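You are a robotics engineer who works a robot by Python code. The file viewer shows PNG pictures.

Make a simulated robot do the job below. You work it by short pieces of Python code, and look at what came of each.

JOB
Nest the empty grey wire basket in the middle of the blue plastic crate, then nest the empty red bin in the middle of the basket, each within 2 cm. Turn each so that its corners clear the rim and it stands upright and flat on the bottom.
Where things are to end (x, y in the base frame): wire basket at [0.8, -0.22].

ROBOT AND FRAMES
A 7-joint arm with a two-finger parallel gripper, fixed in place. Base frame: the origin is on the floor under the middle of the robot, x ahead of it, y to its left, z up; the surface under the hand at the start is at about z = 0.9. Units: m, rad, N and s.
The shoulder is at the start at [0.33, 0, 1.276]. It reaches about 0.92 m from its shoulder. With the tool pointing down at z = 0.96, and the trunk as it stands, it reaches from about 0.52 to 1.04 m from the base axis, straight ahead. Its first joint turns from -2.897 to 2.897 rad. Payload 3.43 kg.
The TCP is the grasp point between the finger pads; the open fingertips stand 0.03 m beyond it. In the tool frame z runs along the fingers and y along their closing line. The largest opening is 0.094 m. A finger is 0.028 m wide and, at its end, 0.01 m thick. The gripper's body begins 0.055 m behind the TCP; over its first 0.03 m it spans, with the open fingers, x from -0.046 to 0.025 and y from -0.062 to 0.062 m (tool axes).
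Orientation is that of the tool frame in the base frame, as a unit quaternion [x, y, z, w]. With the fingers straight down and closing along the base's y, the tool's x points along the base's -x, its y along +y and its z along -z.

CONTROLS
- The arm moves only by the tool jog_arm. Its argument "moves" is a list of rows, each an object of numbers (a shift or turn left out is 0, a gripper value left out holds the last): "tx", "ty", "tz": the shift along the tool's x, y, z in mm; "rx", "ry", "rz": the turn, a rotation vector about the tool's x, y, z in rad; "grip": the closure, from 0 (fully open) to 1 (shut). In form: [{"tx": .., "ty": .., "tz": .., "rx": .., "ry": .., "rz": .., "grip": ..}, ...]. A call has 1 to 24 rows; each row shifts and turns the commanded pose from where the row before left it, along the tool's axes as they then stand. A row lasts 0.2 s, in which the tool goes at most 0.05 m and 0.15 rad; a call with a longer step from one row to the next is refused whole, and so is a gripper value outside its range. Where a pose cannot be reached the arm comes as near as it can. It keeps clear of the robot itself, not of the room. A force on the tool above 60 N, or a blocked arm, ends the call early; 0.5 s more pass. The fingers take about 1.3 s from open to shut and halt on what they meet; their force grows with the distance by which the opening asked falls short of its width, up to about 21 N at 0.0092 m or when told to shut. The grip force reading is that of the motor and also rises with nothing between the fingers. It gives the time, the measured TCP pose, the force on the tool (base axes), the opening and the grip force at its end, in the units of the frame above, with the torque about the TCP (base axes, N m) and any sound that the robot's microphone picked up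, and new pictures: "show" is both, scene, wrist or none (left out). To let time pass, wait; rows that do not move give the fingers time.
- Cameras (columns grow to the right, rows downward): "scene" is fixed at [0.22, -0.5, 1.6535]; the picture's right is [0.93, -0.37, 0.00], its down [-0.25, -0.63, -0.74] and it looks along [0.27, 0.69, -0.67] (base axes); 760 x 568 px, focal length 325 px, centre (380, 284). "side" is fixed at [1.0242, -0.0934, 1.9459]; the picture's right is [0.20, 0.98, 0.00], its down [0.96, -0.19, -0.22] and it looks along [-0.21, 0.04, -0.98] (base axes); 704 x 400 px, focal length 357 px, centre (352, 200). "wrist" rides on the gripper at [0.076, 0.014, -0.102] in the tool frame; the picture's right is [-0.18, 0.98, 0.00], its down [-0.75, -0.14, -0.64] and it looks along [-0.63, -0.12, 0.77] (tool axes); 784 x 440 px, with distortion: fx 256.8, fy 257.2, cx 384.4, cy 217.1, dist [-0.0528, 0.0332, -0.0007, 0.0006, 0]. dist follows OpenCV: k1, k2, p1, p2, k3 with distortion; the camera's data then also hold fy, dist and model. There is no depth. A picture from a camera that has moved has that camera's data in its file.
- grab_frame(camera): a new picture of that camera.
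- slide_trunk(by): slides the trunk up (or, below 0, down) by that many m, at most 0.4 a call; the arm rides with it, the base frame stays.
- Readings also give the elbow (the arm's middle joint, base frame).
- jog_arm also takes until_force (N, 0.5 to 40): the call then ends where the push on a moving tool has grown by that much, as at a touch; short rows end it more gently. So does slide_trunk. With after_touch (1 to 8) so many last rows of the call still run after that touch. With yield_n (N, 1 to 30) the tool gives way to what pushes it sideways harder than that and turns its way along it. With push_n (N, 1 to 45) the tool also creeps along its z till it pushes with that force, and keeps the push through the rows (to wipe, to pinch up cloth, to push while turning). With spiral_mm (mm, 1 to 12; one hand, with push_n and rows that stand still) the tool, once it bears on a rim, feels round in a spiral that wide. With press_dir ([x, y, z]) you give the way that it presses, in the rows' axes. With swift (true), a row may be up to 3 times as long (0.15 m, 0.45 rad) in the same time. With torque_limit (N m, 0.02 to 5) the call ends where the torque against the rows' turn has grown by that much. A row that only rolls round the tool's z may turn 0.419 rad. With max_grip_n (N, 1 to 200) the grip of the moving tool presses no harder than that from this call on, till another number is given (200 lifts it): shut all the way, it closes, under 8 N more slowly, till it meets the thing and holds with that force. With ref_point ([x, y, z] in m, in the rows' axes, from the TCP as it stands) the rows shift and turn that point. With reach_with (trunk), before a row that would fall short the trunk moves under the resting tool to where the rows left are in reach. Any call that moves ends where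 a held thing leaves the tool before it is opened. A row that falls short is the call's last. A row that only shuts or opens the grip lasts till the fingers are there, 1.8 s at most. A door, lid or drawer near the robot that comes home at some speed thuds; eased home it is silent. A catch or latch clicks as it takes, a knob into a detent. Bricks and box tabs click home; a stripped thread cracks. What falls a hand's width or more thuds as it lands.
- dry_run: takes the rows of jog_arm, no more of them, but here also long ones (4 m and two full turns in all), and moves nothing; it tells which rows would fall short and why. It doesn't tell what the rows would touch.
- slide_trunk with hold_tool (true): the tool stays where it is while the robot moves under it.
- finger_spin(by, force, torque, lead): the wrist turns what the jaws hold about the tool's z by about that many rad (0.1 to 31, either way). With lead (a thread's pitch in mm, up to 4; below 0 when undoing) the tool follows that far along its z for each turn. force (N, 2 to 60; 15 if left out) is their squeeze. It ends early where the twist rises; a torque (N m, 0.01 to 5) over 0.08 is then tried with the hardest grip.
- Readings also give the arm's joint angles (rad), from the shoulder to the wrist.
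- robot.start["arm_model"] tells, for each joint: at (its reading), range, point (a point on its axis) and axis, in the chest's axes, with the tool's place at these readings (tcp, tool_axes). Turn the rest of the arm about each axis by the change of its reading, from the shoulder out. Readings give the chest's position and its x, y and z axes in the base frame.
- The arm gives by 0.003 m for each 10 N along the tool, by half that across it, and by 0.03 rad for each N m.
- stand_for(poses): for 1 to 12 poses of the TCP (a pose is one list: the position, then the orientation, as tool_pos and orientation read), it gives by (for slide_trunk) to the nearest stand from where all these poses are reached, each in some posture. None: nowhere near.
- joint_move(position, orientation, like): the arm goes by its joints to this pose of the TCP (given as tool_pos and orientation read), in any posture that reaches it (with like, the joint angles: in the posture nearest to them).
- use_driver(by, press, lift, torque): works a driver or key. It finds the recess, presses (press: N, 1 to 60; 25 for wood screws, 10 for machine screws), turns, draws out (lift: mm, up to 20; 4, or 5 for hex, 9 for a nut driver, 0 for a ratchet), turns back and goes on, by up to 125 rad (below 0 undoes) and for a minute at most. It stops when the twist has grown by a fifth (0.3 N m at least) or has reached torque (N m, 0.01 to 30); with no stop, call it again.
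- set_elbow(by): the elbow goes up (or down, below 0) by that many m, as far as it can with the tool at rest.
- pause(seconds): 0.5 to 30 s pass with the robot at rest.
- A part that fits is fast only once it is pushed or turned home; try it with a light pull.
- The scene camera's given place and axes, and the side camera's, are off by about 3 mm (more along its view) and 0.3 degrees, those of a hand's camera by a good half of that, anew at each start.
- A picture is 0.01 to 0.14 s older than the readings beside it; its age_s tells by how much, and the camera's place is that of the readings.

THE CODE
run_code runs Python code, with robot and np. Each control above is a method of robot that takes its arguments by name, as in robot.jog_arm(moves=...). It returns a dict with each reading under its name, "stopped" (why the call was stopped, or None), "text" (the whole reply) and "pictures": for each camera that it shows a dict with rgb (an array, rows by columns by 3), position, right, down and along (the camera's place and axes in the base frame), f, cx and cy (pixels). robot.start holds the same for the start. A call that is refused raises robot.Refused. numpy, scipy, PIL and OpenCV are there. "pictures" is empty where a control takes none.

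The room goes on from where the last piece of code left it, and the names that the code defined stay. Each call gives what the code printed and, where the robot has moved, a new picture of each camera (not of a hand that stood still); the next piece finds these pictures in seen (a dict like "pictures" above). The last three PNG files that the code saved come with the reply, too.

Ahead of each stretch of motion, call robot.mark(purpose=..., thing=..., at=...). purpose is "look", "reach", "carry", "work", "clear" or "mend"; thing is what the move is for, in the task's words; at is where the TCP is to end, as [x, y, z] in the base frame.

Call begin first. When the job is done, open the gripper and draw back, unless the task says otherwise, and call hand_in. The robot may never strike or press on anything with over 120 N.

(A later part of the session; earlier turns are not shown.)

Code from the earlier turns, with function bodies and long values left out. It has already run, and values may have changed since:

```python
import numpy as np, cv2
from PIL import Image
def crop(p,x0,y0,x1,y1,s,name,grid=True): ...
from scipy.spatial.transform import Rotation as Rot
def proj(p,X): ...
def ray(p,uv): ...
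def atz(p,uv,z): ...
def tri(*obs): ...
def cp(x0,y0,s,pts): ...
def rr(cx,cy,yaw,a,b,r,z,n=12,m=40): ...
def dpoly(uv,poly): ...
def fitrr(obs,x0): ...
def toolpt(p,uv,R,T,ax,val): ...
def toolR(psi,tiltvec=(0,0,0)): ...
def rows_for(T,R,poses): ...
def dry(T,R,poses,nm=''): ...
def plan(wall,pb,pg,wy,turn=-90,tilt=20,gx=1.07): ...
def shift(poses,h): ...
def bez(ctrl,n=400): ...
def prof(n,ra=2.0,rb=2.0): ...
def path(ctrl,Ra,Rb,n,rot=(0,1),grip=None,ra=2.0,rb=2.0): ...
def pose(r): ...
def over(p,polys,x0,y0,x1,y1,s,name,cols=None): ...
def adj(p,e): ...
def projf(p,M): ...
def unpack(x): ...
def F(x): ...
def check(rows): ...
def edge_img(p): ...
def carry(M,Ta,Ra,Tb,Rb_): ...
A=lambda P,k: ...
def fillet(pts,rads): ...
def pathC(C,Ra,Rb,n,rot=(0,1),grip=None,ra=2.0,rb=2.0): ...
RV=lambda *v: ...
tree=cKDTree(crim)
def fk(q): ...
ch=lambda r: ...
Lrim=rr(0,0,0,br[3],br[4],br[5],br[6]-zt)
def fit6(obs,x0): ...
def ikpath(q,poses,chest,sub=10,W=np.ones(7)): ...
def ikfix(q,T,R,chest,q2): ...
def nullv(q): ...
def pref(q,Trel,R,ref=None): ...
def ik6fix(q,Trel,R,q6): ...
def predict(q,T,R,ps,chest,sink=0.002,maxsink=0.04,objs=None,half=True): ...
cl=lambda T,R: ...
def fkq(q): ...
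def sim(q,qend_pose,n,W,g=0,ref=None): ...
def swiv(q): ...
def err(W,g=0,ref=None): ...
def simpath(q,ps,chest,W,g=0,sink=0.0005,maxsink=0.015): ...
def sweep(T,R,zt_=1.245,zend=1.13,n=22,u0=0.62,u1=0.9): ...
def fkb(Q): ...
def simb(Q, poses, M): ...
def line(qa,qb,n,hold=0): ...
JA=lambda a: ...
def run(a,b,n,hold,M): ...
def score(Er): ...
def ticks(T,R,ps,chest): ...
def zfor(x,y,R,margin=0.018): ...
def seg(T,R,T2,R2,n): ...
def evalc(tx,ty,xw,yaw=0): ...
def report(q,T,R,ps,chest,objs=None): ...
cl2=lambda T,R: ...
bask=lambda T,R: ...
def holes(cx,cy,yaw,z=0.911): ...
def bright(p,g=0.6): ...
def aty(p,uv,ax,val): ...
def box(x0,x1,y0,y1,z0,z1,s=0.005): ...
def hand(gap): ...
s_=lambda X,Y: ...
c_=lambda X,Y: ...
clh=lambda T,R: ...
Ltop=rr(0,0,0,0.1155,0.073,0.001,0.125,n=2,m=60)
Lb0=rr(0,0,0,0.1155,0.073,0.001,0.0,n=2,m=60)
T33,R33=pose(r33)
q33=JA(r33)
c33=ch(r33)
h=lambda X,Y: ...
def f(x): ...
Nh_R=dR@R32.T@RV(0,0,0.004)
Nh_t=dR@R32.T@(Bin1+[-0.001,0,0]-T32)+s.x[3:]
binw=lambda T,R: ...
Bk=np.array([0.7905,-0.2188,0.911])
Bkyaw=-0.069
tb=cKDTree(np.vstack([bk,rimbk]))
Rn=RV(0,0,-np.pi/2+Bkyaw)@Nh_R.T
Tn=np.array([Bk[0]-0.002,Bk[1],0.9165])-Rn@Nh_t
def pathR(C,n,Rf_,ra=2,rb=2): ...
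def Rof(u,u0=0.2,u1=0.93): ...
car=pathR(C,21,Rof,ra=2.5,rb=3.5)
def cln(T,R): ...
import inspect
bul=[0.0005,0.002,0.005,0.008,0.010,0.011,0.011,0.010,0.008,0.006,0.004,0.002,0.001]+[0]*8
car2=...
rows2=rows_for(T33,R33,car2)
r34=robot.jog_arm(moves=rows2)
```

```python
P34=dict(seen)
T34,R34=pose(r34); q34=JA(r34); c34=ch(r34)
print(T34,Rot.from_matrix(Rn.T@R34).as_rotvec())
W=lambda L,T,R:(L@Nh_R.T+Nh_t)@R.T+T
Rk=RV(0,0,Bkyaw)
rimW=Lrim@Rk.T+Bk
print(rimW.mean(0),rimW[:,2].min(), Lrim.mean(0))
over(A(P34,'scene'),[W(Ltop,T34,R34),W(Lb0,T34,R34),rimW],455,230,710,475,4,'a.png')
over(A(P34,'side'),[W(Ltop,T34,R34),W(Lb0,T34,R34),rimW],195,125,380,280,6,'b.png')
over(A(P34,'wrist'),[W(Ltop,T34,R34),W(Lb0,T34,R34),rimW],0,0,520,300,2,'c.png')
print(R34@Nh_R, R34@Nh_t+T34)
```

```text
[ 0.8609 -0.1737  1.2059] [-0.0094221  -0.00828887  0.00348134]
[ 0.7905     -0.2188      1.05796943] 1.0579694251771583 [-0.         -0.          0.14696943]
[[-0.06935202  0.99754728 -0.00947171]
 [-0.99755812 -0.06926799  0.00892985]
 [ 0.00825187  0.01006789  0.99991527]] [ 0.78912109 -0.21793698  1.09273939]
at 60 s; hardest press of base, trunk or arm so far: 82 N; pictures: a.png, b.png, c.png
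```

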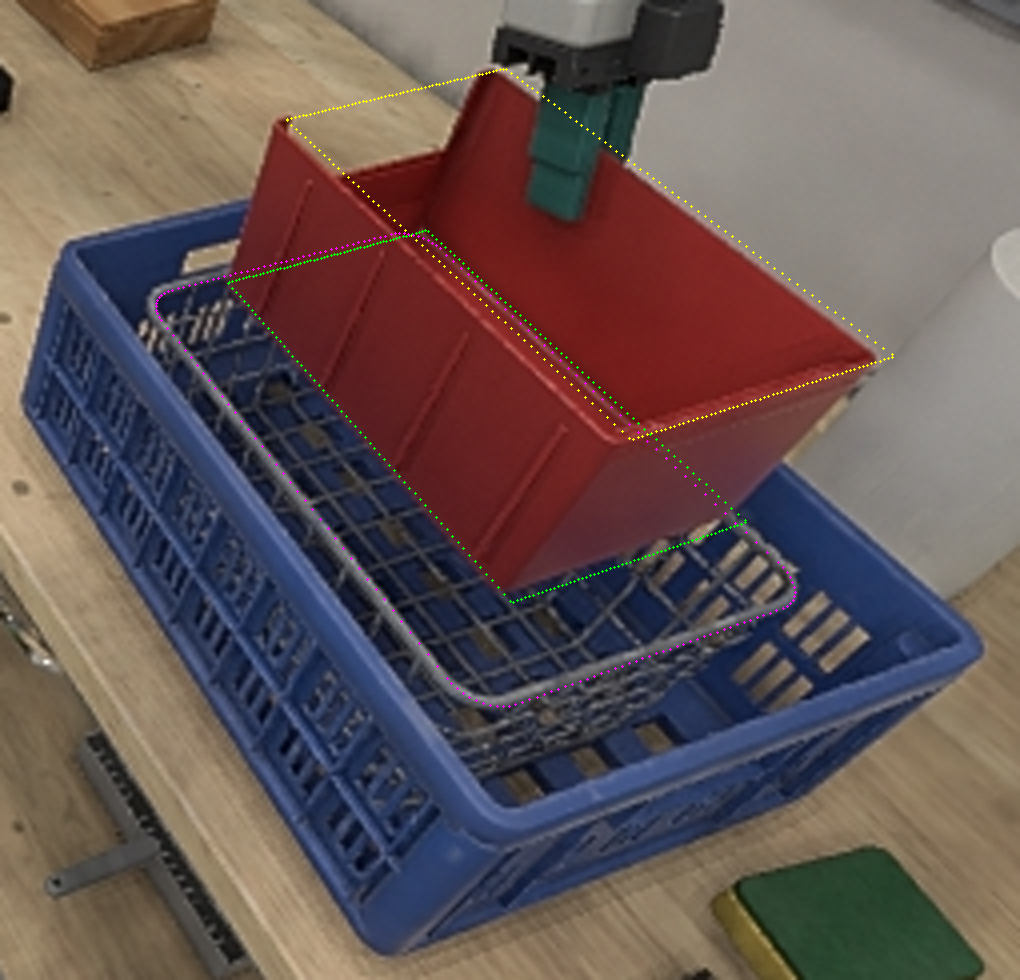

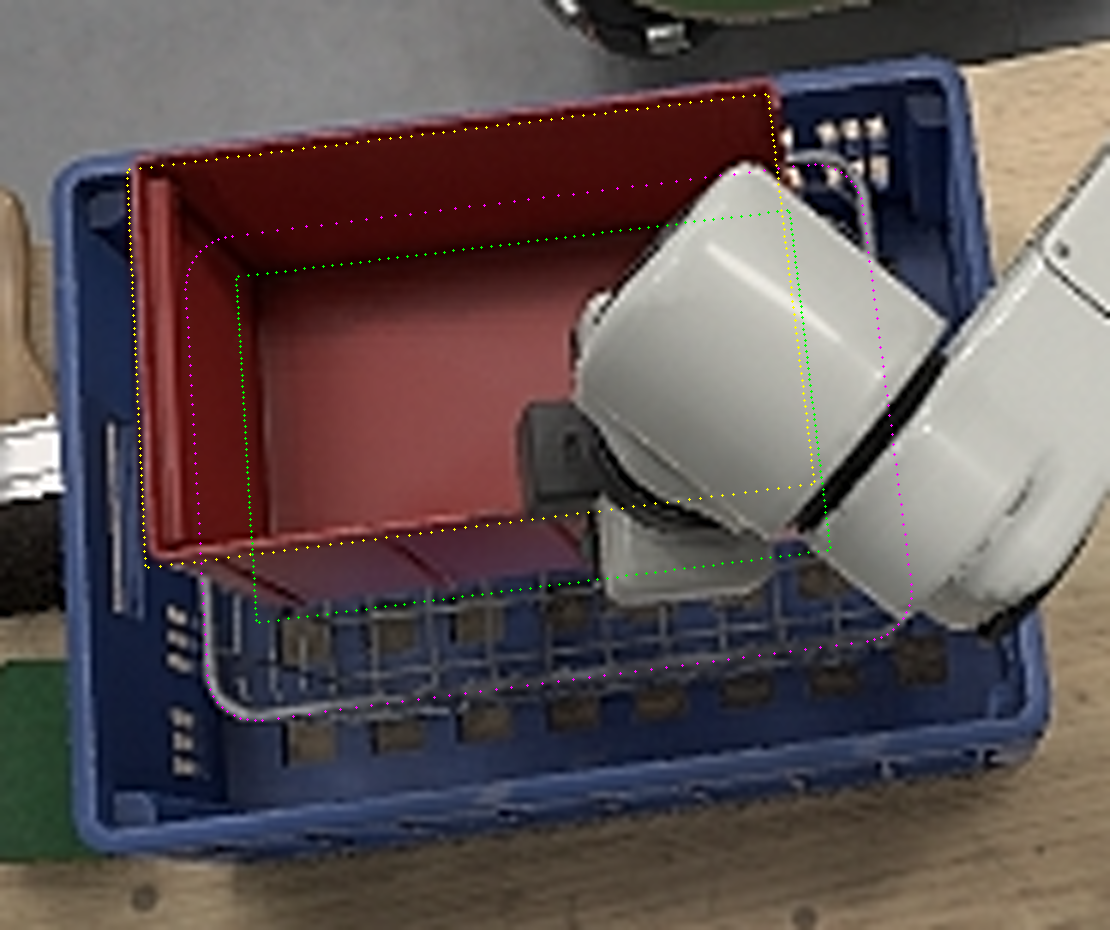

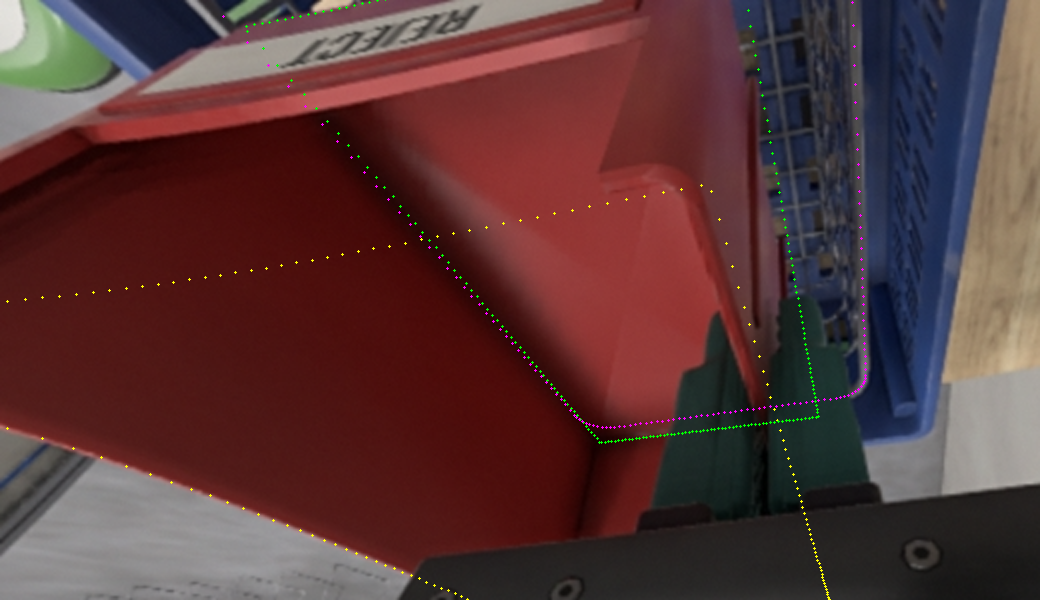

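```python
Tpre=Tn+np.array([0,0,0.014])
des=pathC(np.linspace(T34,Tpre,50),R34,Rn,9,rot=(0,0.6),ra=2.0,rb=3.0)
rowsd=rows_for(T34,R34,des); check(rowsd)
qq=report(q34,T34,R34,des+[(Tn,Rn),(Tn-[0,0,0.005],Rn)],c34,cln)
```

```text
9 rows; max step 25.0 max turn 0.003
[ 0.861 -0.174  1.2  ] q1 -0.52..-0.48 q2 med 1.280 max 1.463 q4 1.37 q6 -1.62 q7 0.80 bin: crate 0.063 basket 0.039 roll 0.227 xmax 0.870 low 1.085 | hand: crate 0.114 basket 0.107
[ 0.861 -0.174  1.181] q1 -0.51..-0.48 q2 med 1.262 max 1.441 q4 1.36 q6 -1.59 q7 0.81 bin: crate 0.060 basket 0.029 roll 0.227 xmax 0.870 low 1.067 | hand: crate 0.098 basket 0.089
[ 0.861 -0.174  1.156] q1 -0.51..-0.49 q2 med 1.237 max 1.402 q4 1.35 q6 -1.55 q7 0.83 bin: crate 0.060 basket 0.028 roll 0.227 xmax 0.869 low 1.042 | hand: crate 0.079 basket 0.065
[ 0.861 -0.175  1.131] q1 -0.51..-0.49 q2 med 1.212 max 1.368 q4 1.33 q6 -1.52 q7 0.85 bin: crate 0.060 basket 0.028 roll 0.227 xmax 0.869 low 1.018 | hand: crate 0.065 basket 0.042
[ 0.861 -0.175  1.106] q1 -0.50..-0.49 q2 med 1.188 max 1.330 q4 1.31 q6 -1.48 q7 0.87 bin: crate 0.060 basket 0.026 roll 0.228 xmax 0.869 low 0.993 | hand: crate 0.058 basket 0.023
[ 0.861 -0.175  1.081] q1 -0.50..-0.49 q2 med 1.163 max 1.286 q4 1.28 q6 -1.44 q7 0.89 bin: crate 0.060 basket 0.024 roll 0.228 xmax 0.869 low 0.968 | hand: crate 0.051 basket 0.018
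[ 0.861 -0.175  1.06 ] q1 -0.49..-0.49 q2 med 1.143 max 1.260 q4 1.26 q6 -1.40 q7 0.91 bin: crate 0.060 basket 0.023 roll 0.227 xmax 0.869 low 0.947 | hand: crate 0.040 basket 0.011
[ 0.861 -0.175  1.048] q1 -0.49..-0.48 q2 med 1.132 max 1.247 q4 1.24 q6 -1.38 q7 0.93 bin: crate 0.060 basket 0.022 roll 0.227 xmax 0.869 low 0.935 | hand: crate 0.029 basket 0.010
[ 0.861 -0.176  1.043] q1 -0.49..-0.48 q2 med 1.128 max 1.243 q4 1.23 q6 -1.37 q7 0.93 bin: crate 0.060 basket 0.022 roll 0.227 xmax 0.869 low 0.930 | hand: crate 0.026 basket 0.010
[ 0.861 -0.176  1.029] q1 -0.48..-0.48 q2 med 1.114 max 1.228 q4 1.21 q6 -1.35 q7 0.94 bin: crate 0.060 basket 0.021 roll 0.227 xmax 0.869 low 0.916 | hand: crate 0.020 basket 0.010
[ 0.861 -0.176  1.024] q1 -0.48..-0.48 q2 med 1.110 max 1.223 q4 1.20 q6 -1.34 q7 0.95 bin: crate 0.060 basket 0.021 roll 0.227 xmax 0.869 low 0.912 | hand: crate 0.019 basket 0.007
at 60 s; hardest press of base, trunk or arm so far: 82 N; pictures: none, as the robot has not moved
```

```python
r35=robot.jog_arm(moves=rowsd)
print(r35['text'])
```

```text
t: 61.7
tool_pos: [0.8605, -0.174, 1.0437]
orientation: [0.72, 0.678, -0.117, 0.088]
ft_force: [0.9, 0.0, -4.5]
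moment: [0.15, -0.29, 0.01]
finger_gap: 0.0074
grip_force: 20.9
joint angles: [-0.48, 1.061, 1.353, 1.241, -1.276, -1.443, 0.949]
elbow: [0.6373, 0.1187, 1.2363]
joints allow a turn about the tool's z of: [2.094, -4.014]
trunk travel left (down, up): [-0.604, 0.006]
chest position: [0.3304, -0.0003, 1.4108]
chest axes: [[1.0, 0.0, -0.0003], [0.0, 1.0, 0.0], [0.0003, 0.0, 1.0]]
hardest press of base, trunk or arm so far: 82 N
stops so far: 17
at 62 s; hardest press of base, trunk or arm so far: 82 N; pictures: scene, wrist, side
```

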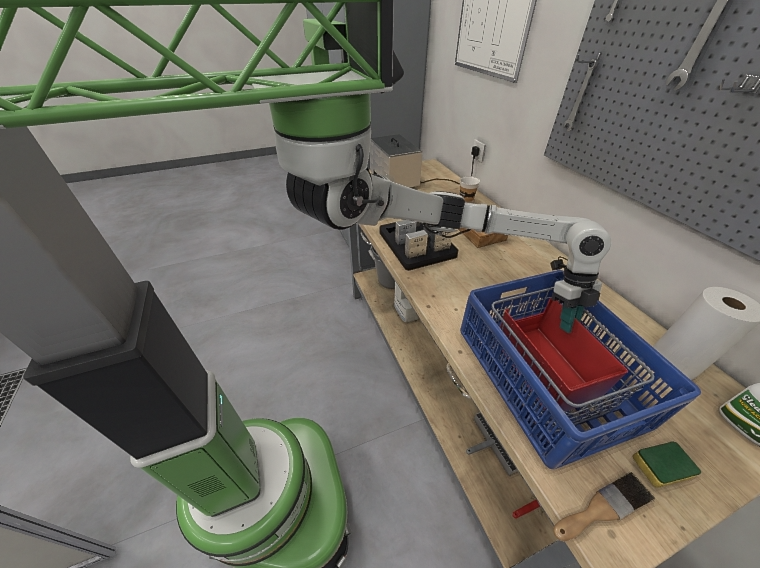

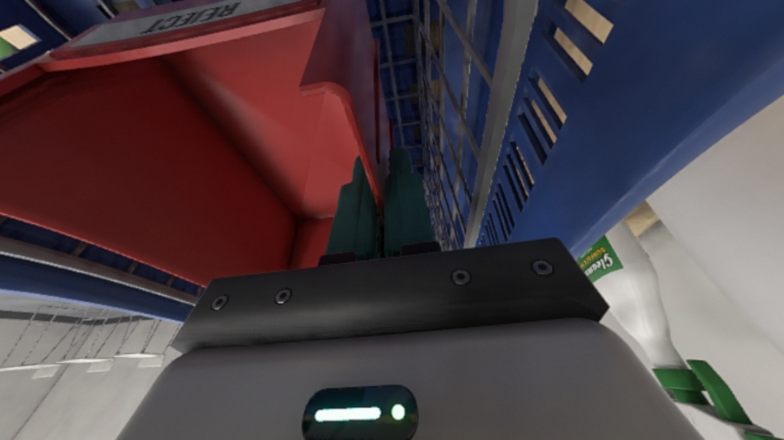

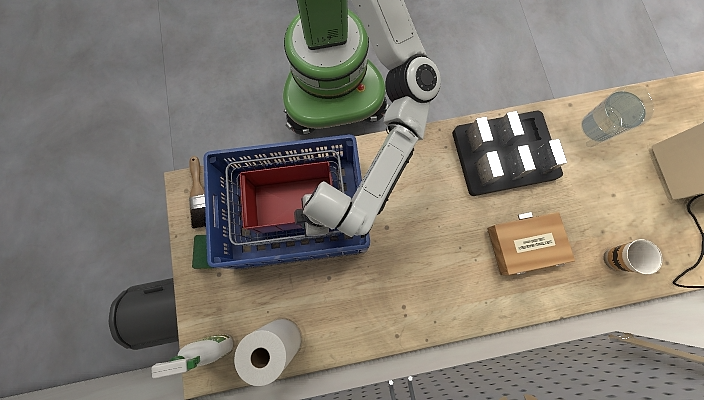

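```python
P35=dict(seen)
T35,R35=pose(r35); q35=JA(r35); c35=ch(r35)
print(T35,Rot.from_matrix(Rn.T@R35).as_rotvec())
print(R35@Nh_R, R35@Nh_t+T35)
over(A(P35,'scene'),[W(Ltop,T35,R35),rimW],455,260,710,475,4,'a.png')
over(A(P35,'side'),[W(Ltop,T35,R35),rimW],195,125,380,280,6,'b.png')
over(A(P35,'wrist'),[W(Ltop,T35,R35),rimW],0,0,620,330,2,'c.png')
```

```text
[ 0.8605 -0.174   1.0437] [ 0.00178627 -0.00005137  0.00023289]
[[-0.06967904  0.99756811  0.00164483]
 [-0.99756946 -0.06967908 -0.00003223]
 [ 0.00008246 -0.00164308  0.99999865]] [ 0.7874492  -0.21719736  0.93095243]
at 62 s; hardest press of base, trunk or arm so far: 82 N; pictures: a.png, b.png, c.png
```

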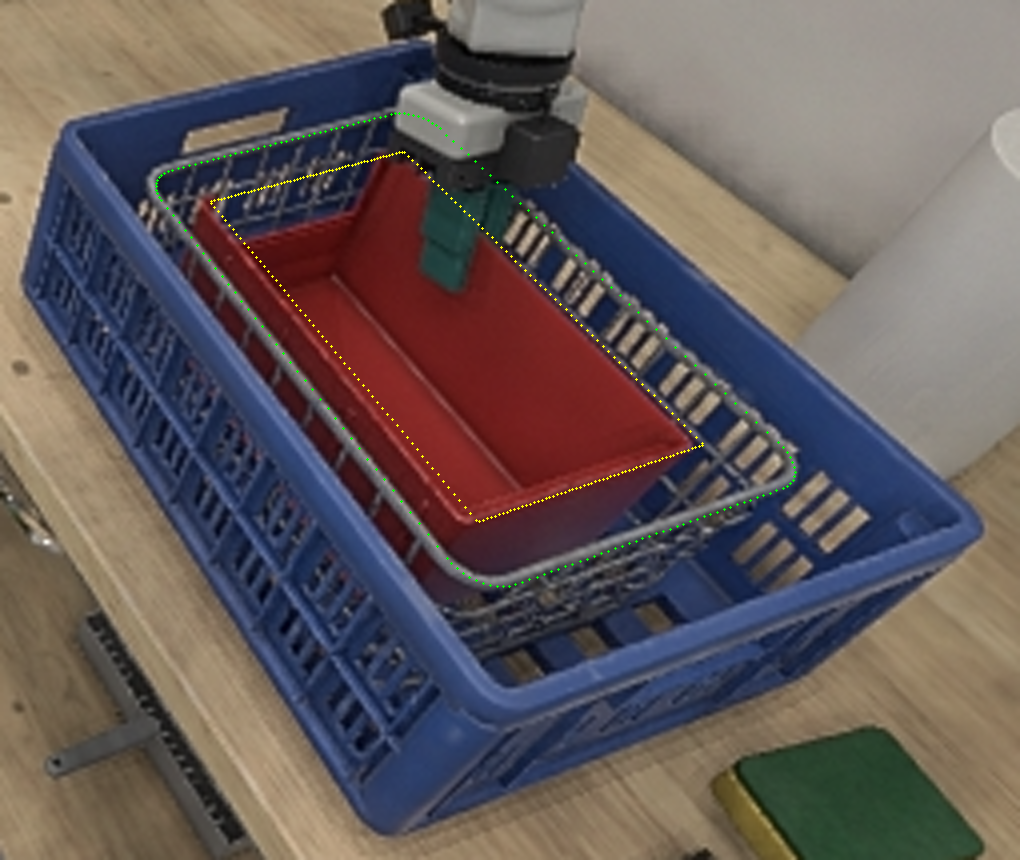

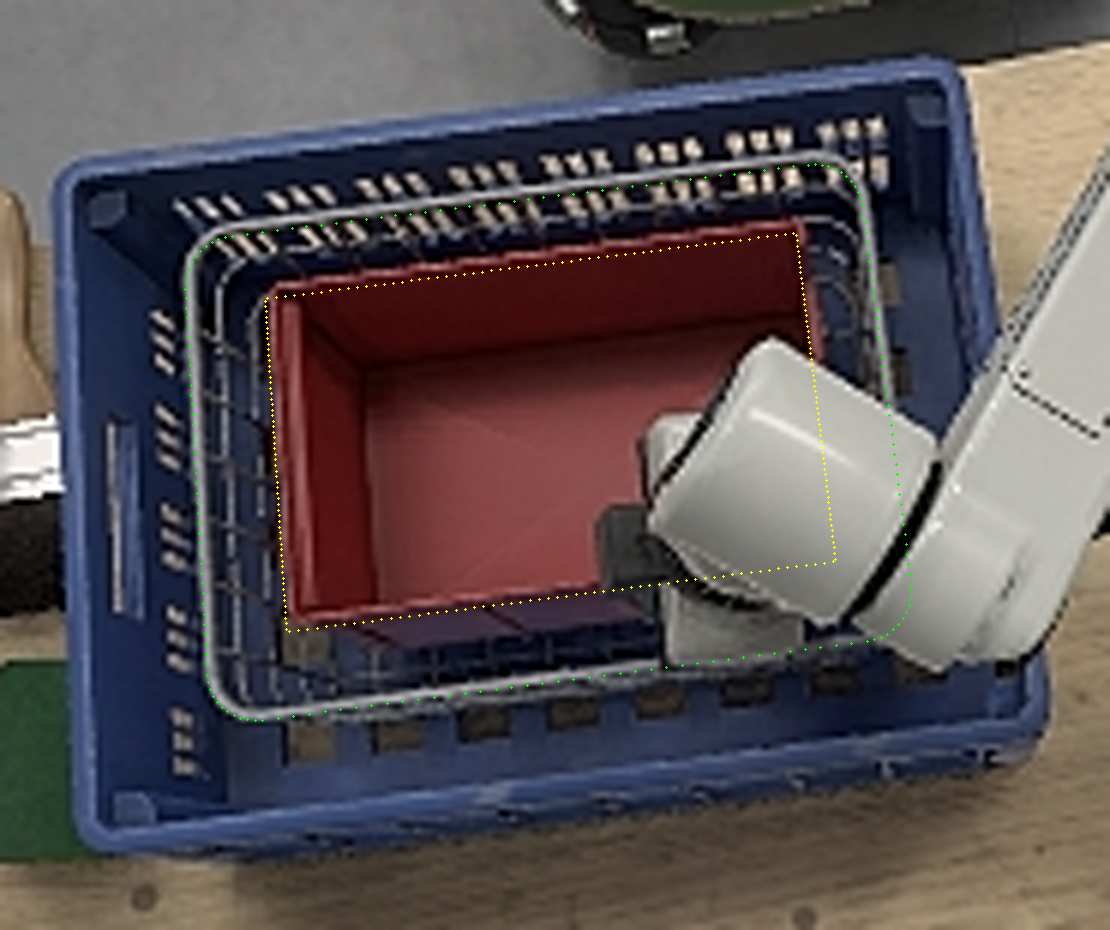

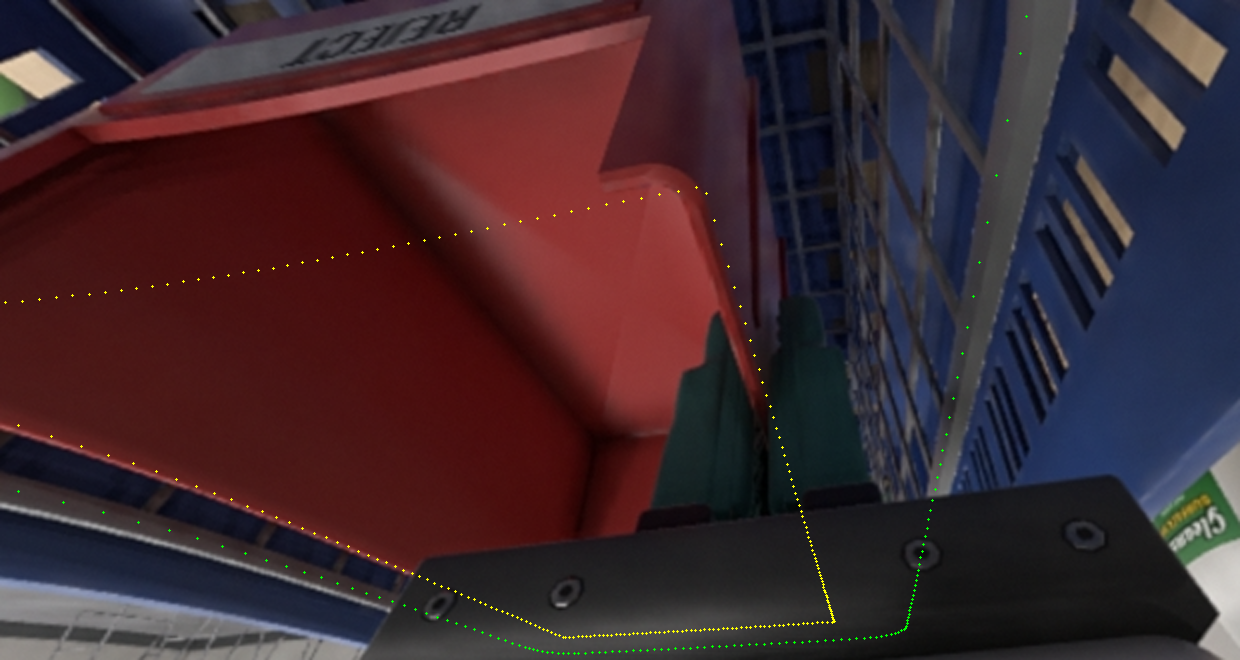

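```python
dz=np.cumsum([3.5,3.5,3,2,2,2,2,2,2])/1000
lat=np.array([0.8623,-0.1755])-T35[:2]
ps=[(np.r_[T35[:2]+lat*min(1,(i+1)/3),T35[2]-d],R35) for i,d in enumerate(dz)]
r36=robot.jog_arm(moves=rows_for(T35,R35,ps),until_force=3.0)
print(r36['text'])
```

```text
t: 63.7
tool_pos: [0.8628, -0.1762, 1.0288]
orientation: [0.721, 0.677, -0.12, 0.089]
ft_force: [0.2, 1.0, -1.3]
moment: [-0.07, -0.23, -0.01]
finger_gap: 0.0074
grip_force: 21.4
joint angles: [-0.468, 1.042, 1.351, 1.201, -1.267, -1.422, 0.979]
elbow: [0.6375, 0.115, 1.2314]
joints allow a turn about the tool's z of: [1.92, -4.189]
trunk travel left (down, up): [-0.606, 0.004]
chest position: [0.3303, -0.0003, 1.4108]
chest axes: [[1.0, 0.0, -0.0003], [0.0, 1.0, 0.0], [0.0003, 0.0, 1.0]]
hardest press of base, trunk or arm so far: 82 N
stops so far: 17
stopped in row 7: the force on the tool changed by as much as was asked; the commanded pose now lies on the row's line, as far along as the tool got
at 64 s; hardest press of base, trunk or arm so far: 82 N; pictures: scene, wrist, side
```

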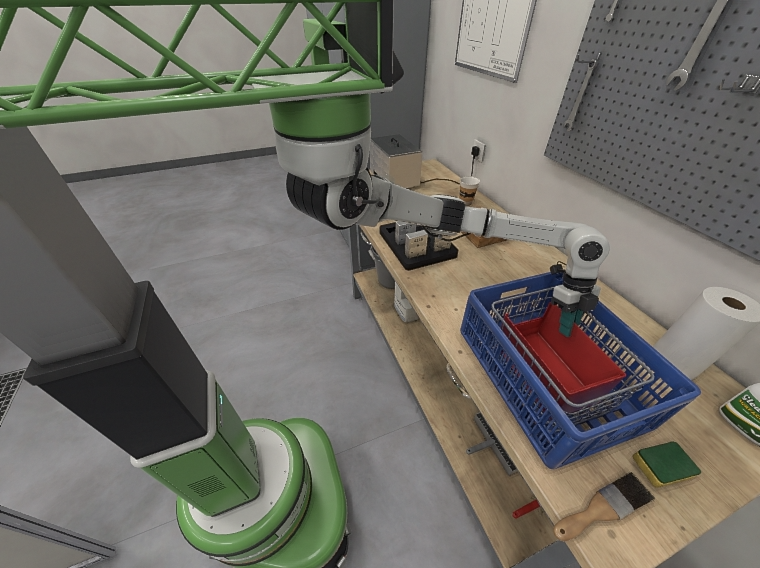

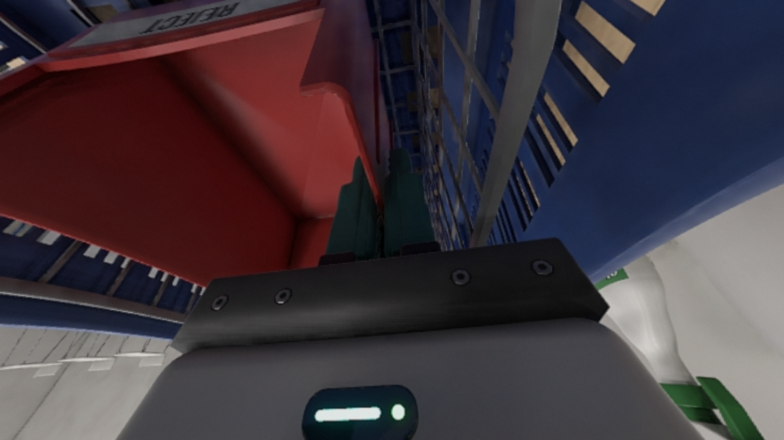

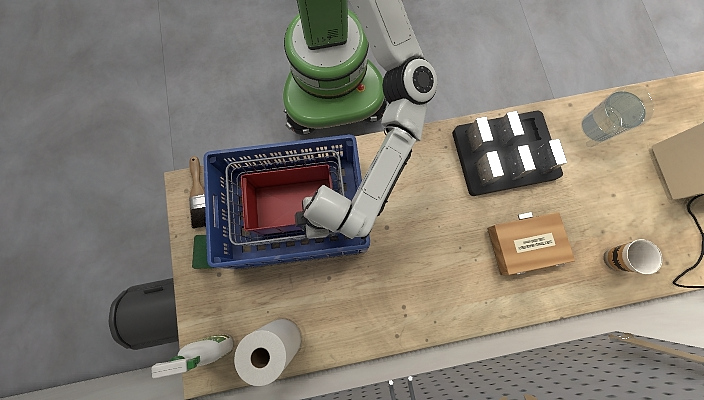

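```python
T36,R36=pose(r36); q36=JA(r36); c36=ch(r36)
print(R36@Nh_R, R36@Nh_t+T36)
up=-R36[:,2]
Tend=np.array([0.895,-0.065,1.20])
C=fillet([T36,T36+up*0.135,Tend],[(0.055,0.05)])
ret=pathC(C,R36,R36,10,ra=3.0,rb=2.0)
g0=1-0.0158/0.0943
ret=[(p[0],p[1],(g0 if p[0][2]<1.125 else 0.0)) for p in ret]
rowsr=[dict(grip=float(g0))]+rows_for(T36,R36,ret); check(rowsr)
def clh(T,R,g=0.0158):
    H=hand(g)@R.T+T; Ho=hand(0.094)@R.T+T
    return 'hand: crate %.3f basket %.3f | open: crate %.3f basket %.3f low %.3f'%(tree.query(H)[0].min(),tb.query(H)[0].min(),tree.query(Ho)[0].min(),tb.query(Ho)[0].min(),H[:,2].min())
print(clh(T36,R36))
qq=report(q36,T36,R36,ret,c36,clh)
print([r.get('grip') for r in rowsr])
```

```text
[[-0.07275364  0.99734107  0.00420729]
 [-0.99733298 -0.07277635  0.00552467]
 [ 0.00581617 -0.00379413  0.99997589]] [ 0.78932769 -0.21979734  0.91648109]
11 rows; max step 28.9 max turn 0.0
hand: crate 0.018 basket 0.004 | open: crate 0.005 basket 0.009 low 0.995
[ 0.863 -0.175  1.033] q1 -0.48..-0.47 q2 med 1.049 max 1.157 q4 1.21 q6 -1.43 q7 0.98 hand: crate 0.019 basket 0.004 | open: crate 0.005 basket 0.009 low 1.000
[ 0.864 -0.171  1.047] q1 -0.49..-0.48 q2 med 1.067 max 1.182 q4 1.23 q6 -1.45 q7 0.97 hand: crate 0.027 basket 0.004 | open: crate 0.005 basket 0.009 low 1.014
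[ 0.865 -0.164  1.07 ] q1 -0.51..-0.49 q2 med 1.095 max 1.218 q4 1.26 q6 -1.48 q7 0.95 hand: crate 0.044 basket 0.008 | open: crate 0.005 basket 0.009 low 1.037
[ 0.867 -0.155  1.098] q1 -0.53..-0.51 q2 med 1.130 max 1.263 q4 1.29 q6 -1.52 q7 0.94 hand: crate 0.049 basket 0.012 | open: crate 0.011 basket 0.010 low 1.064
[ 0.869 -0.146  1.125] q1 -0.55..-0.52 q2 med 1.165 max 1.310 q4 1.31 q6 -1.57 q7 0.93 hand: crate 0.054 basket 0.032 | open: crate 0.024 basket 0.032 low 1.092
[ 0.873 -0.131  1.15 ] q1 -0.58..-0.53 q2 med 1.198 max 1.355 q4 1.32 q6 -1.60 q7 0.94 hand: crate 0.066 basket 0.056 | open: crate 0.047 basket 0.056 low 1.116
[ 0.879 -0.112  1.171] q1 -0.60..-0.55 q2 med 1.229 max 1.394 q4 1.31 q6 -1.64 q7 0.96 hand: crate 0.080 basket 0.076 | open: crate 0.067 basket 0.077 low 1.137
[ 0.887 -0.089  1.186] q1 -0.63..-0.57 q2 med 1.255 max 1.426 q4 1.28 q6 -1.67 q7 1.01 hand: crate 0.091 basket 0.091 | open: crate 0.082 basket 0.094 low 1.152
[ 0.893 -0.071  1.196] q1 -0.65..-0.58 q2 med 1.275 max 1.448 q4 1.25 q6 -1.68 q7 1.04 hand: crate 0.098 basket 0.103 | open: crate 0.093 basket 0.105 low 1.163
[ 0.895 -0.065  1.2  ] q1 -0.66..-0.58 q2 med 1.284 max 1.458 q4 1.24 q6 -1.69 q7 1.06 hand: crate 0.100 basket 0.108 | open: crate 0.096 basket 0.109 low 1.166
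[0.8324496288441146, 0.8324496288441146, 0.8324496288441146, 0.8324496288441146, 0.8324496288441146, 0.0, 0.0, 0.0, 0.0, 0.0, 0.0]
at 64 s; hardest press of base, trunk or arm so far: 82 N; pictures: none, as the robot has not moved
```

```python
g0=1-0.015/0.0943
ret=[(p[0],p[1],(g0 if p[2]>0 else 0.0)) for p in ret]
rowsr=[dict(grip=float(g0))]+rows_for(T36,R36,ret)
robot.mark(purpose="clear",thing="red bin",at=[float(v) for v in Tend])
r37=robot.jog_arm(moves=rowsr)
print(r37['text'])
```

```text
t: 66.5
tool_pos: [0.8939, -0.0675, 1.202]
orientation: [0.72, 0.679, -0.116, 0.087]
ft_force: [-0.5, 0.0, 0.0]
moment: [0.01, 0.0, -0.01]
finger_gap: 0.0941
grip_force: 0.1
joint angles: [-0.616, 1.274, 1.204, 1.255, -1.44, -1.696, 1.047]
elbow: [0.6442, 0.1777, 1.3157]
joints allow a turn about the tool's z of: [1.92, -4.014]
trunk travel left (down, up): [-0.606, 0.004]
chest position: [0.3301, -0.0003, 1.4128]
chest axes: [[1.0, -0.0001, -0.0002], [0.0001, 1.0, -0.0001], [0.0002, 0.0001, 1.0]]
hardest press of base, trunk or arm so far: 82 N
stops so far: 17
at 67 s; hardest press of base, trunk or arm so far: 82 N; pictures: scene, wrist, side
```

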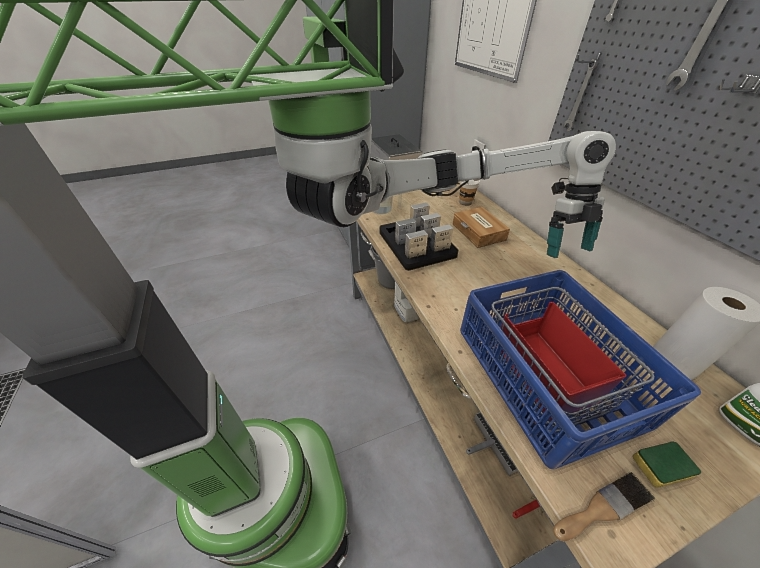

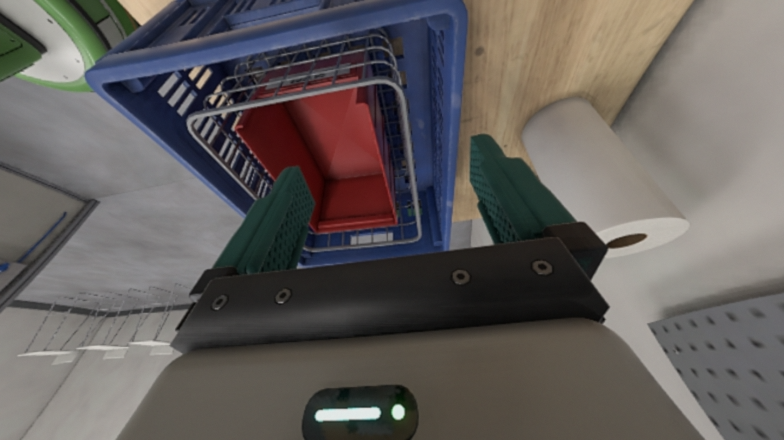

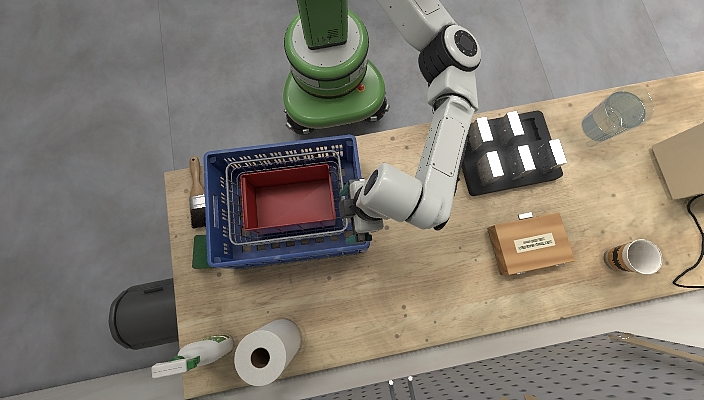

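```python
P37=dict(seen)
binR=RV(0,0,-np.pi/2-0.072); binT=np.array([0.7893,-0.2198,0.916])
LW=Ltop@binR.T+binT
over(A(P37,'scene'),[LW,rimW],455,260,710,475,4,'a.png')
over(A(P37,'side'),[LW,rimW],195,125,380,280,6,'b.png')
S=robot.start['pictures']
im=np.vstack([S['side']['rgb'],P37['side']['rgb']])
Image.fromarray(cv2.resize(im,None,fx=1.6,fy=1.6,interpolation=cv2.INTER_CUBIC)).save('c.png')
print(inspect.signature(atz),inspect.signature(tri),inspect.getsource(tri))
```

```text
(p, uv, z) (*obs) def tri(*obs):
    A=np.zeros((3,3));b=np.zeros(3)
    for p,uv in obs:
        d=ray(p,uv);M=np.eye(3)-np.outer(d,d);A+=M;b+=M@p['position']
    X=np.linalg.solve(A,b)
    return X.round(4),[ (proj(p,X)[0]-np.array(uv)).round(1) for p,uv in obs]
at 67 s; hardest press of base, trunk or arm so far: 82 N; pictures: a.png, b.png, c.png
```

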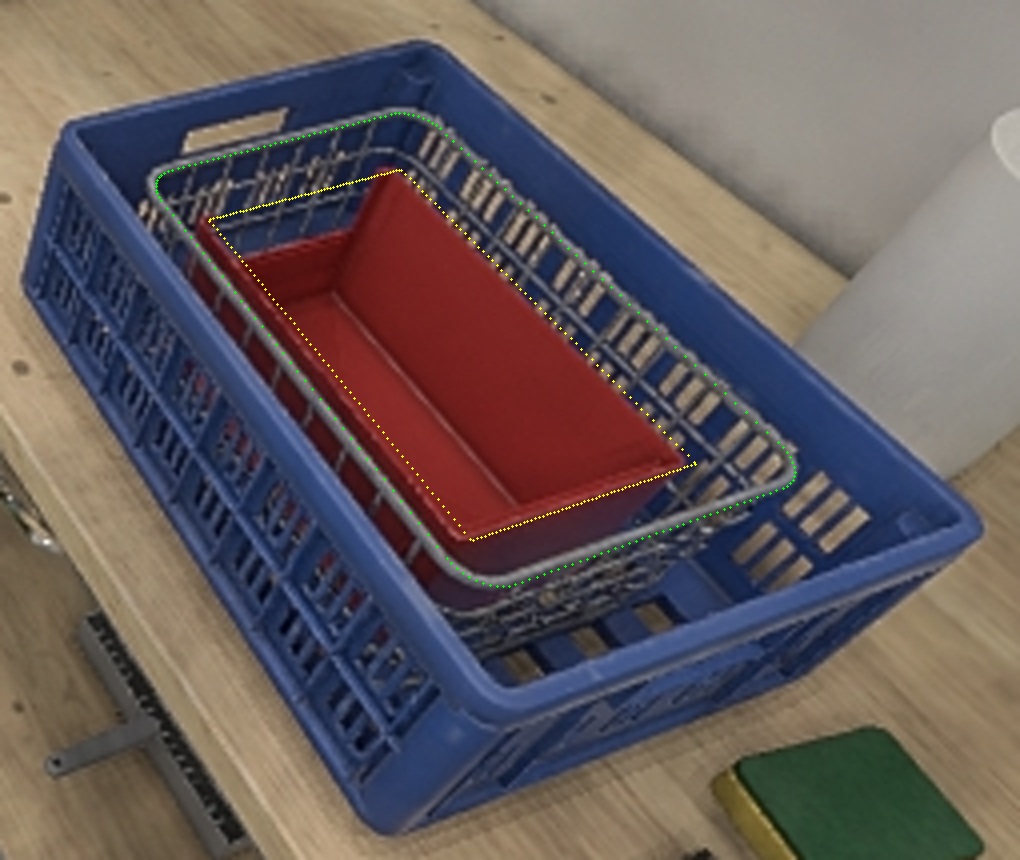

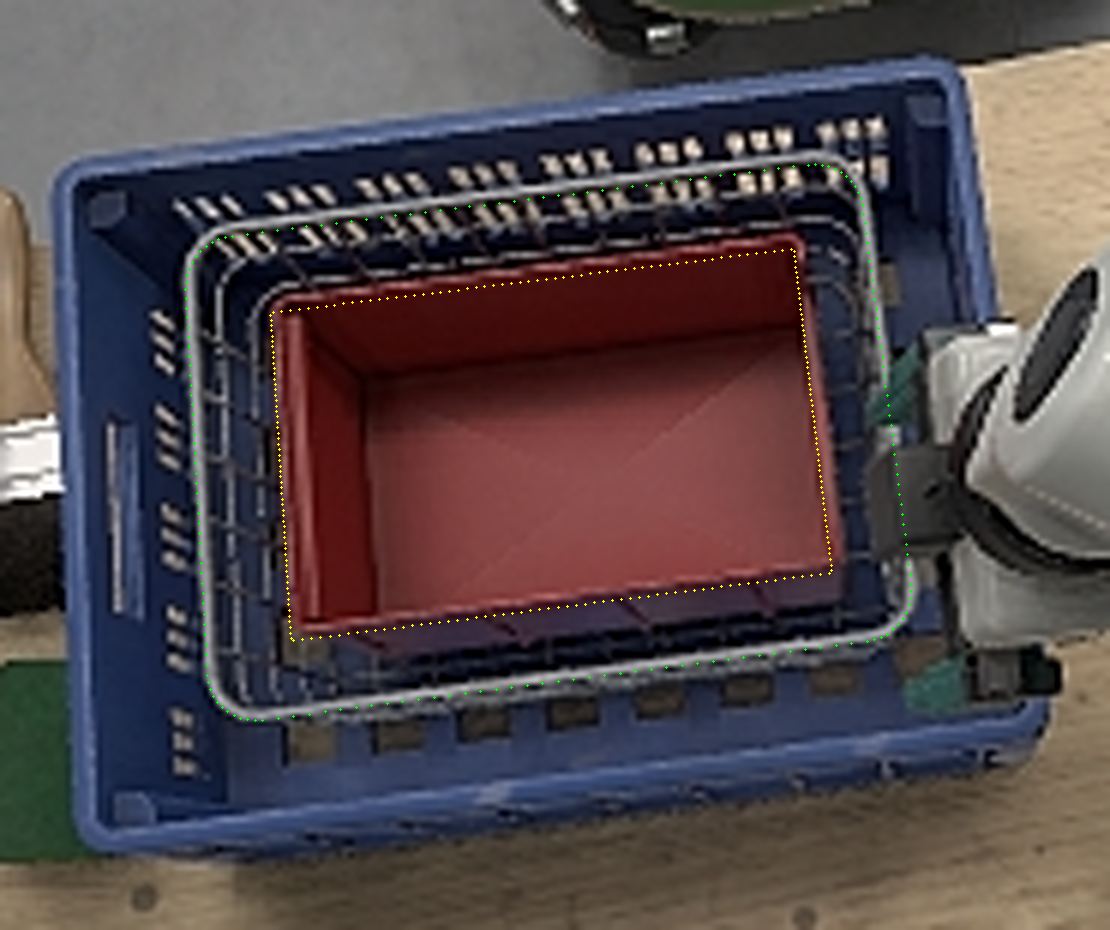

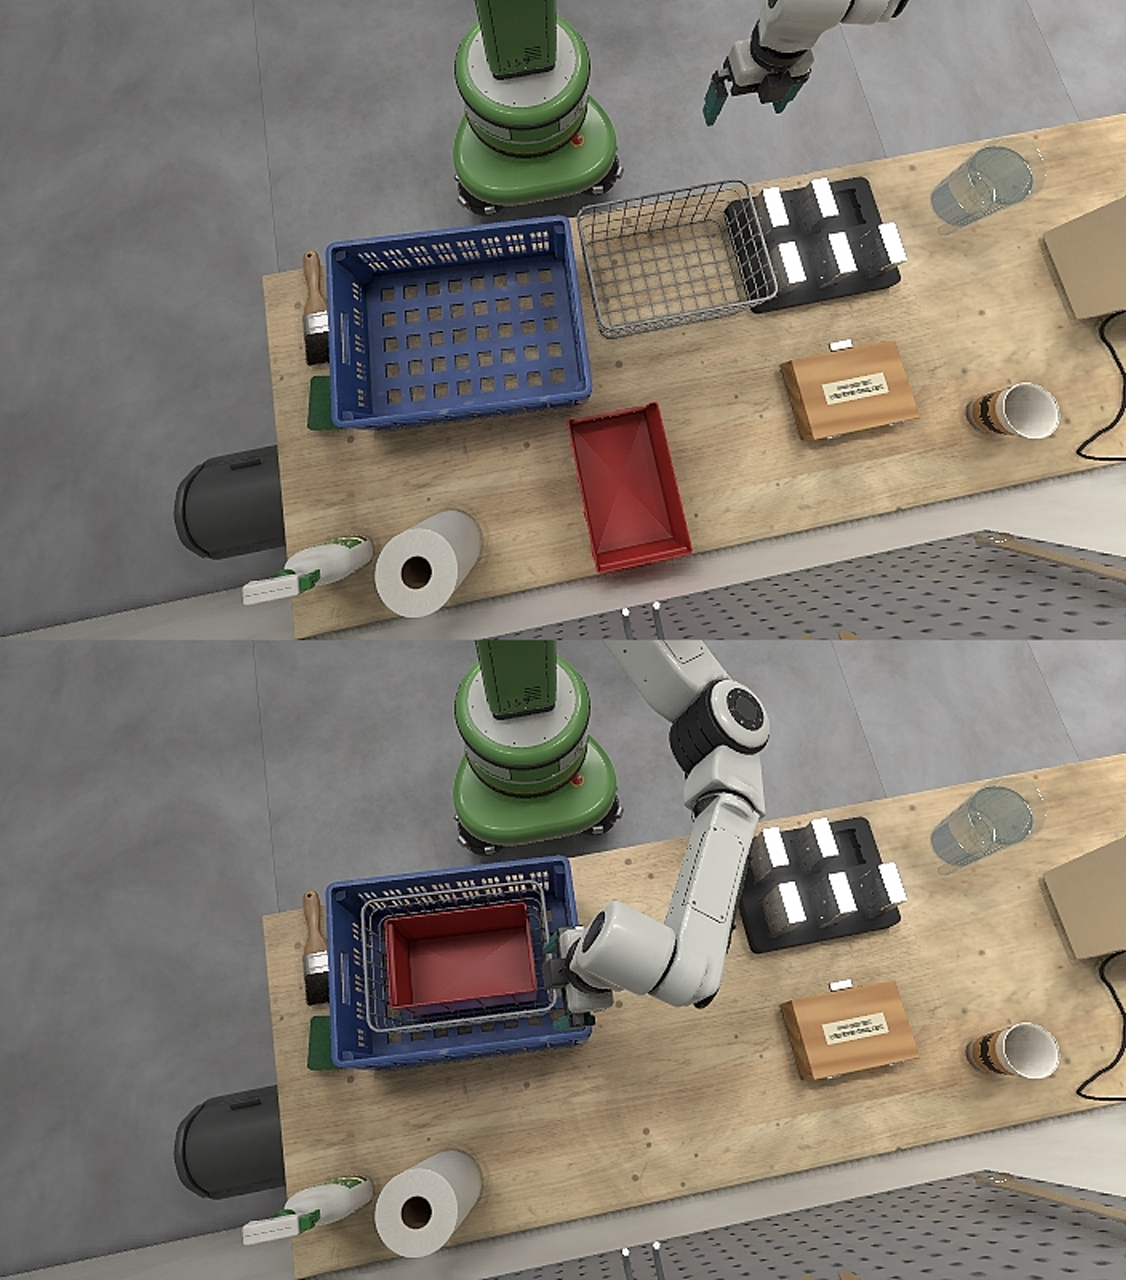

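```python
sd=A(P37,'side'); sc=A(P37,'scene')
us=lambda u,v:(195+u/6-0.5,125+v/6-0.5)
uc=lambda u,v:(455+u/4-0.5,260+v/4-0.5)
pairs=[((275,302),(466,540)),((801,237),(202,220)),((838,567),(395,169)),((295,633),(688,462))]
X=[]
for a,b in pairs:
    x,e=tri((sd,us(*a)),(sc,uc(*b))); X.append(x); print(x,e)
X=np.array(X); print('bin centre',X.mean(0))
def mid(pts,z): return np.mean([atz(sd,us(*p),z) for p in pts],0)
print('basket',mid([(186,240),(858,152),(915,630),(210,722)],1.058))
print('crate',mid([(55,162),(955,58),(1052,745),(80,857)],1.069))
```

```text
[ 0.7043 -0.3279  1.0422] [array([-0.3,  0.2]), array([-0.5, -0.3])]
[ 0.7204 -0.0963  1.0408] [array([-0.4,  0.3]), array([-0.5, -0.3])]
[ 0.8682 -0.1071  1.04  ] [array([-0.1,  0. ]), array([-0.1, -0. ])]
[ 0.8505 -0.338   1.041 ] [array([ 0.1, -0.1]), array([0.1, 0.1])]
bin centre [ 0.78585  -0.217325  1.041   ]
basket [ 0.78839721 -0.2184388   1.058     ]
crate [ 0.79635637 -0.22035167  1.069     ]
at 67 s; hardest press of base, trunk or arm so far: 82 N; pictures: none, as the robot has not moved
```

Request:
hand_in()

```text
Handed in.
```

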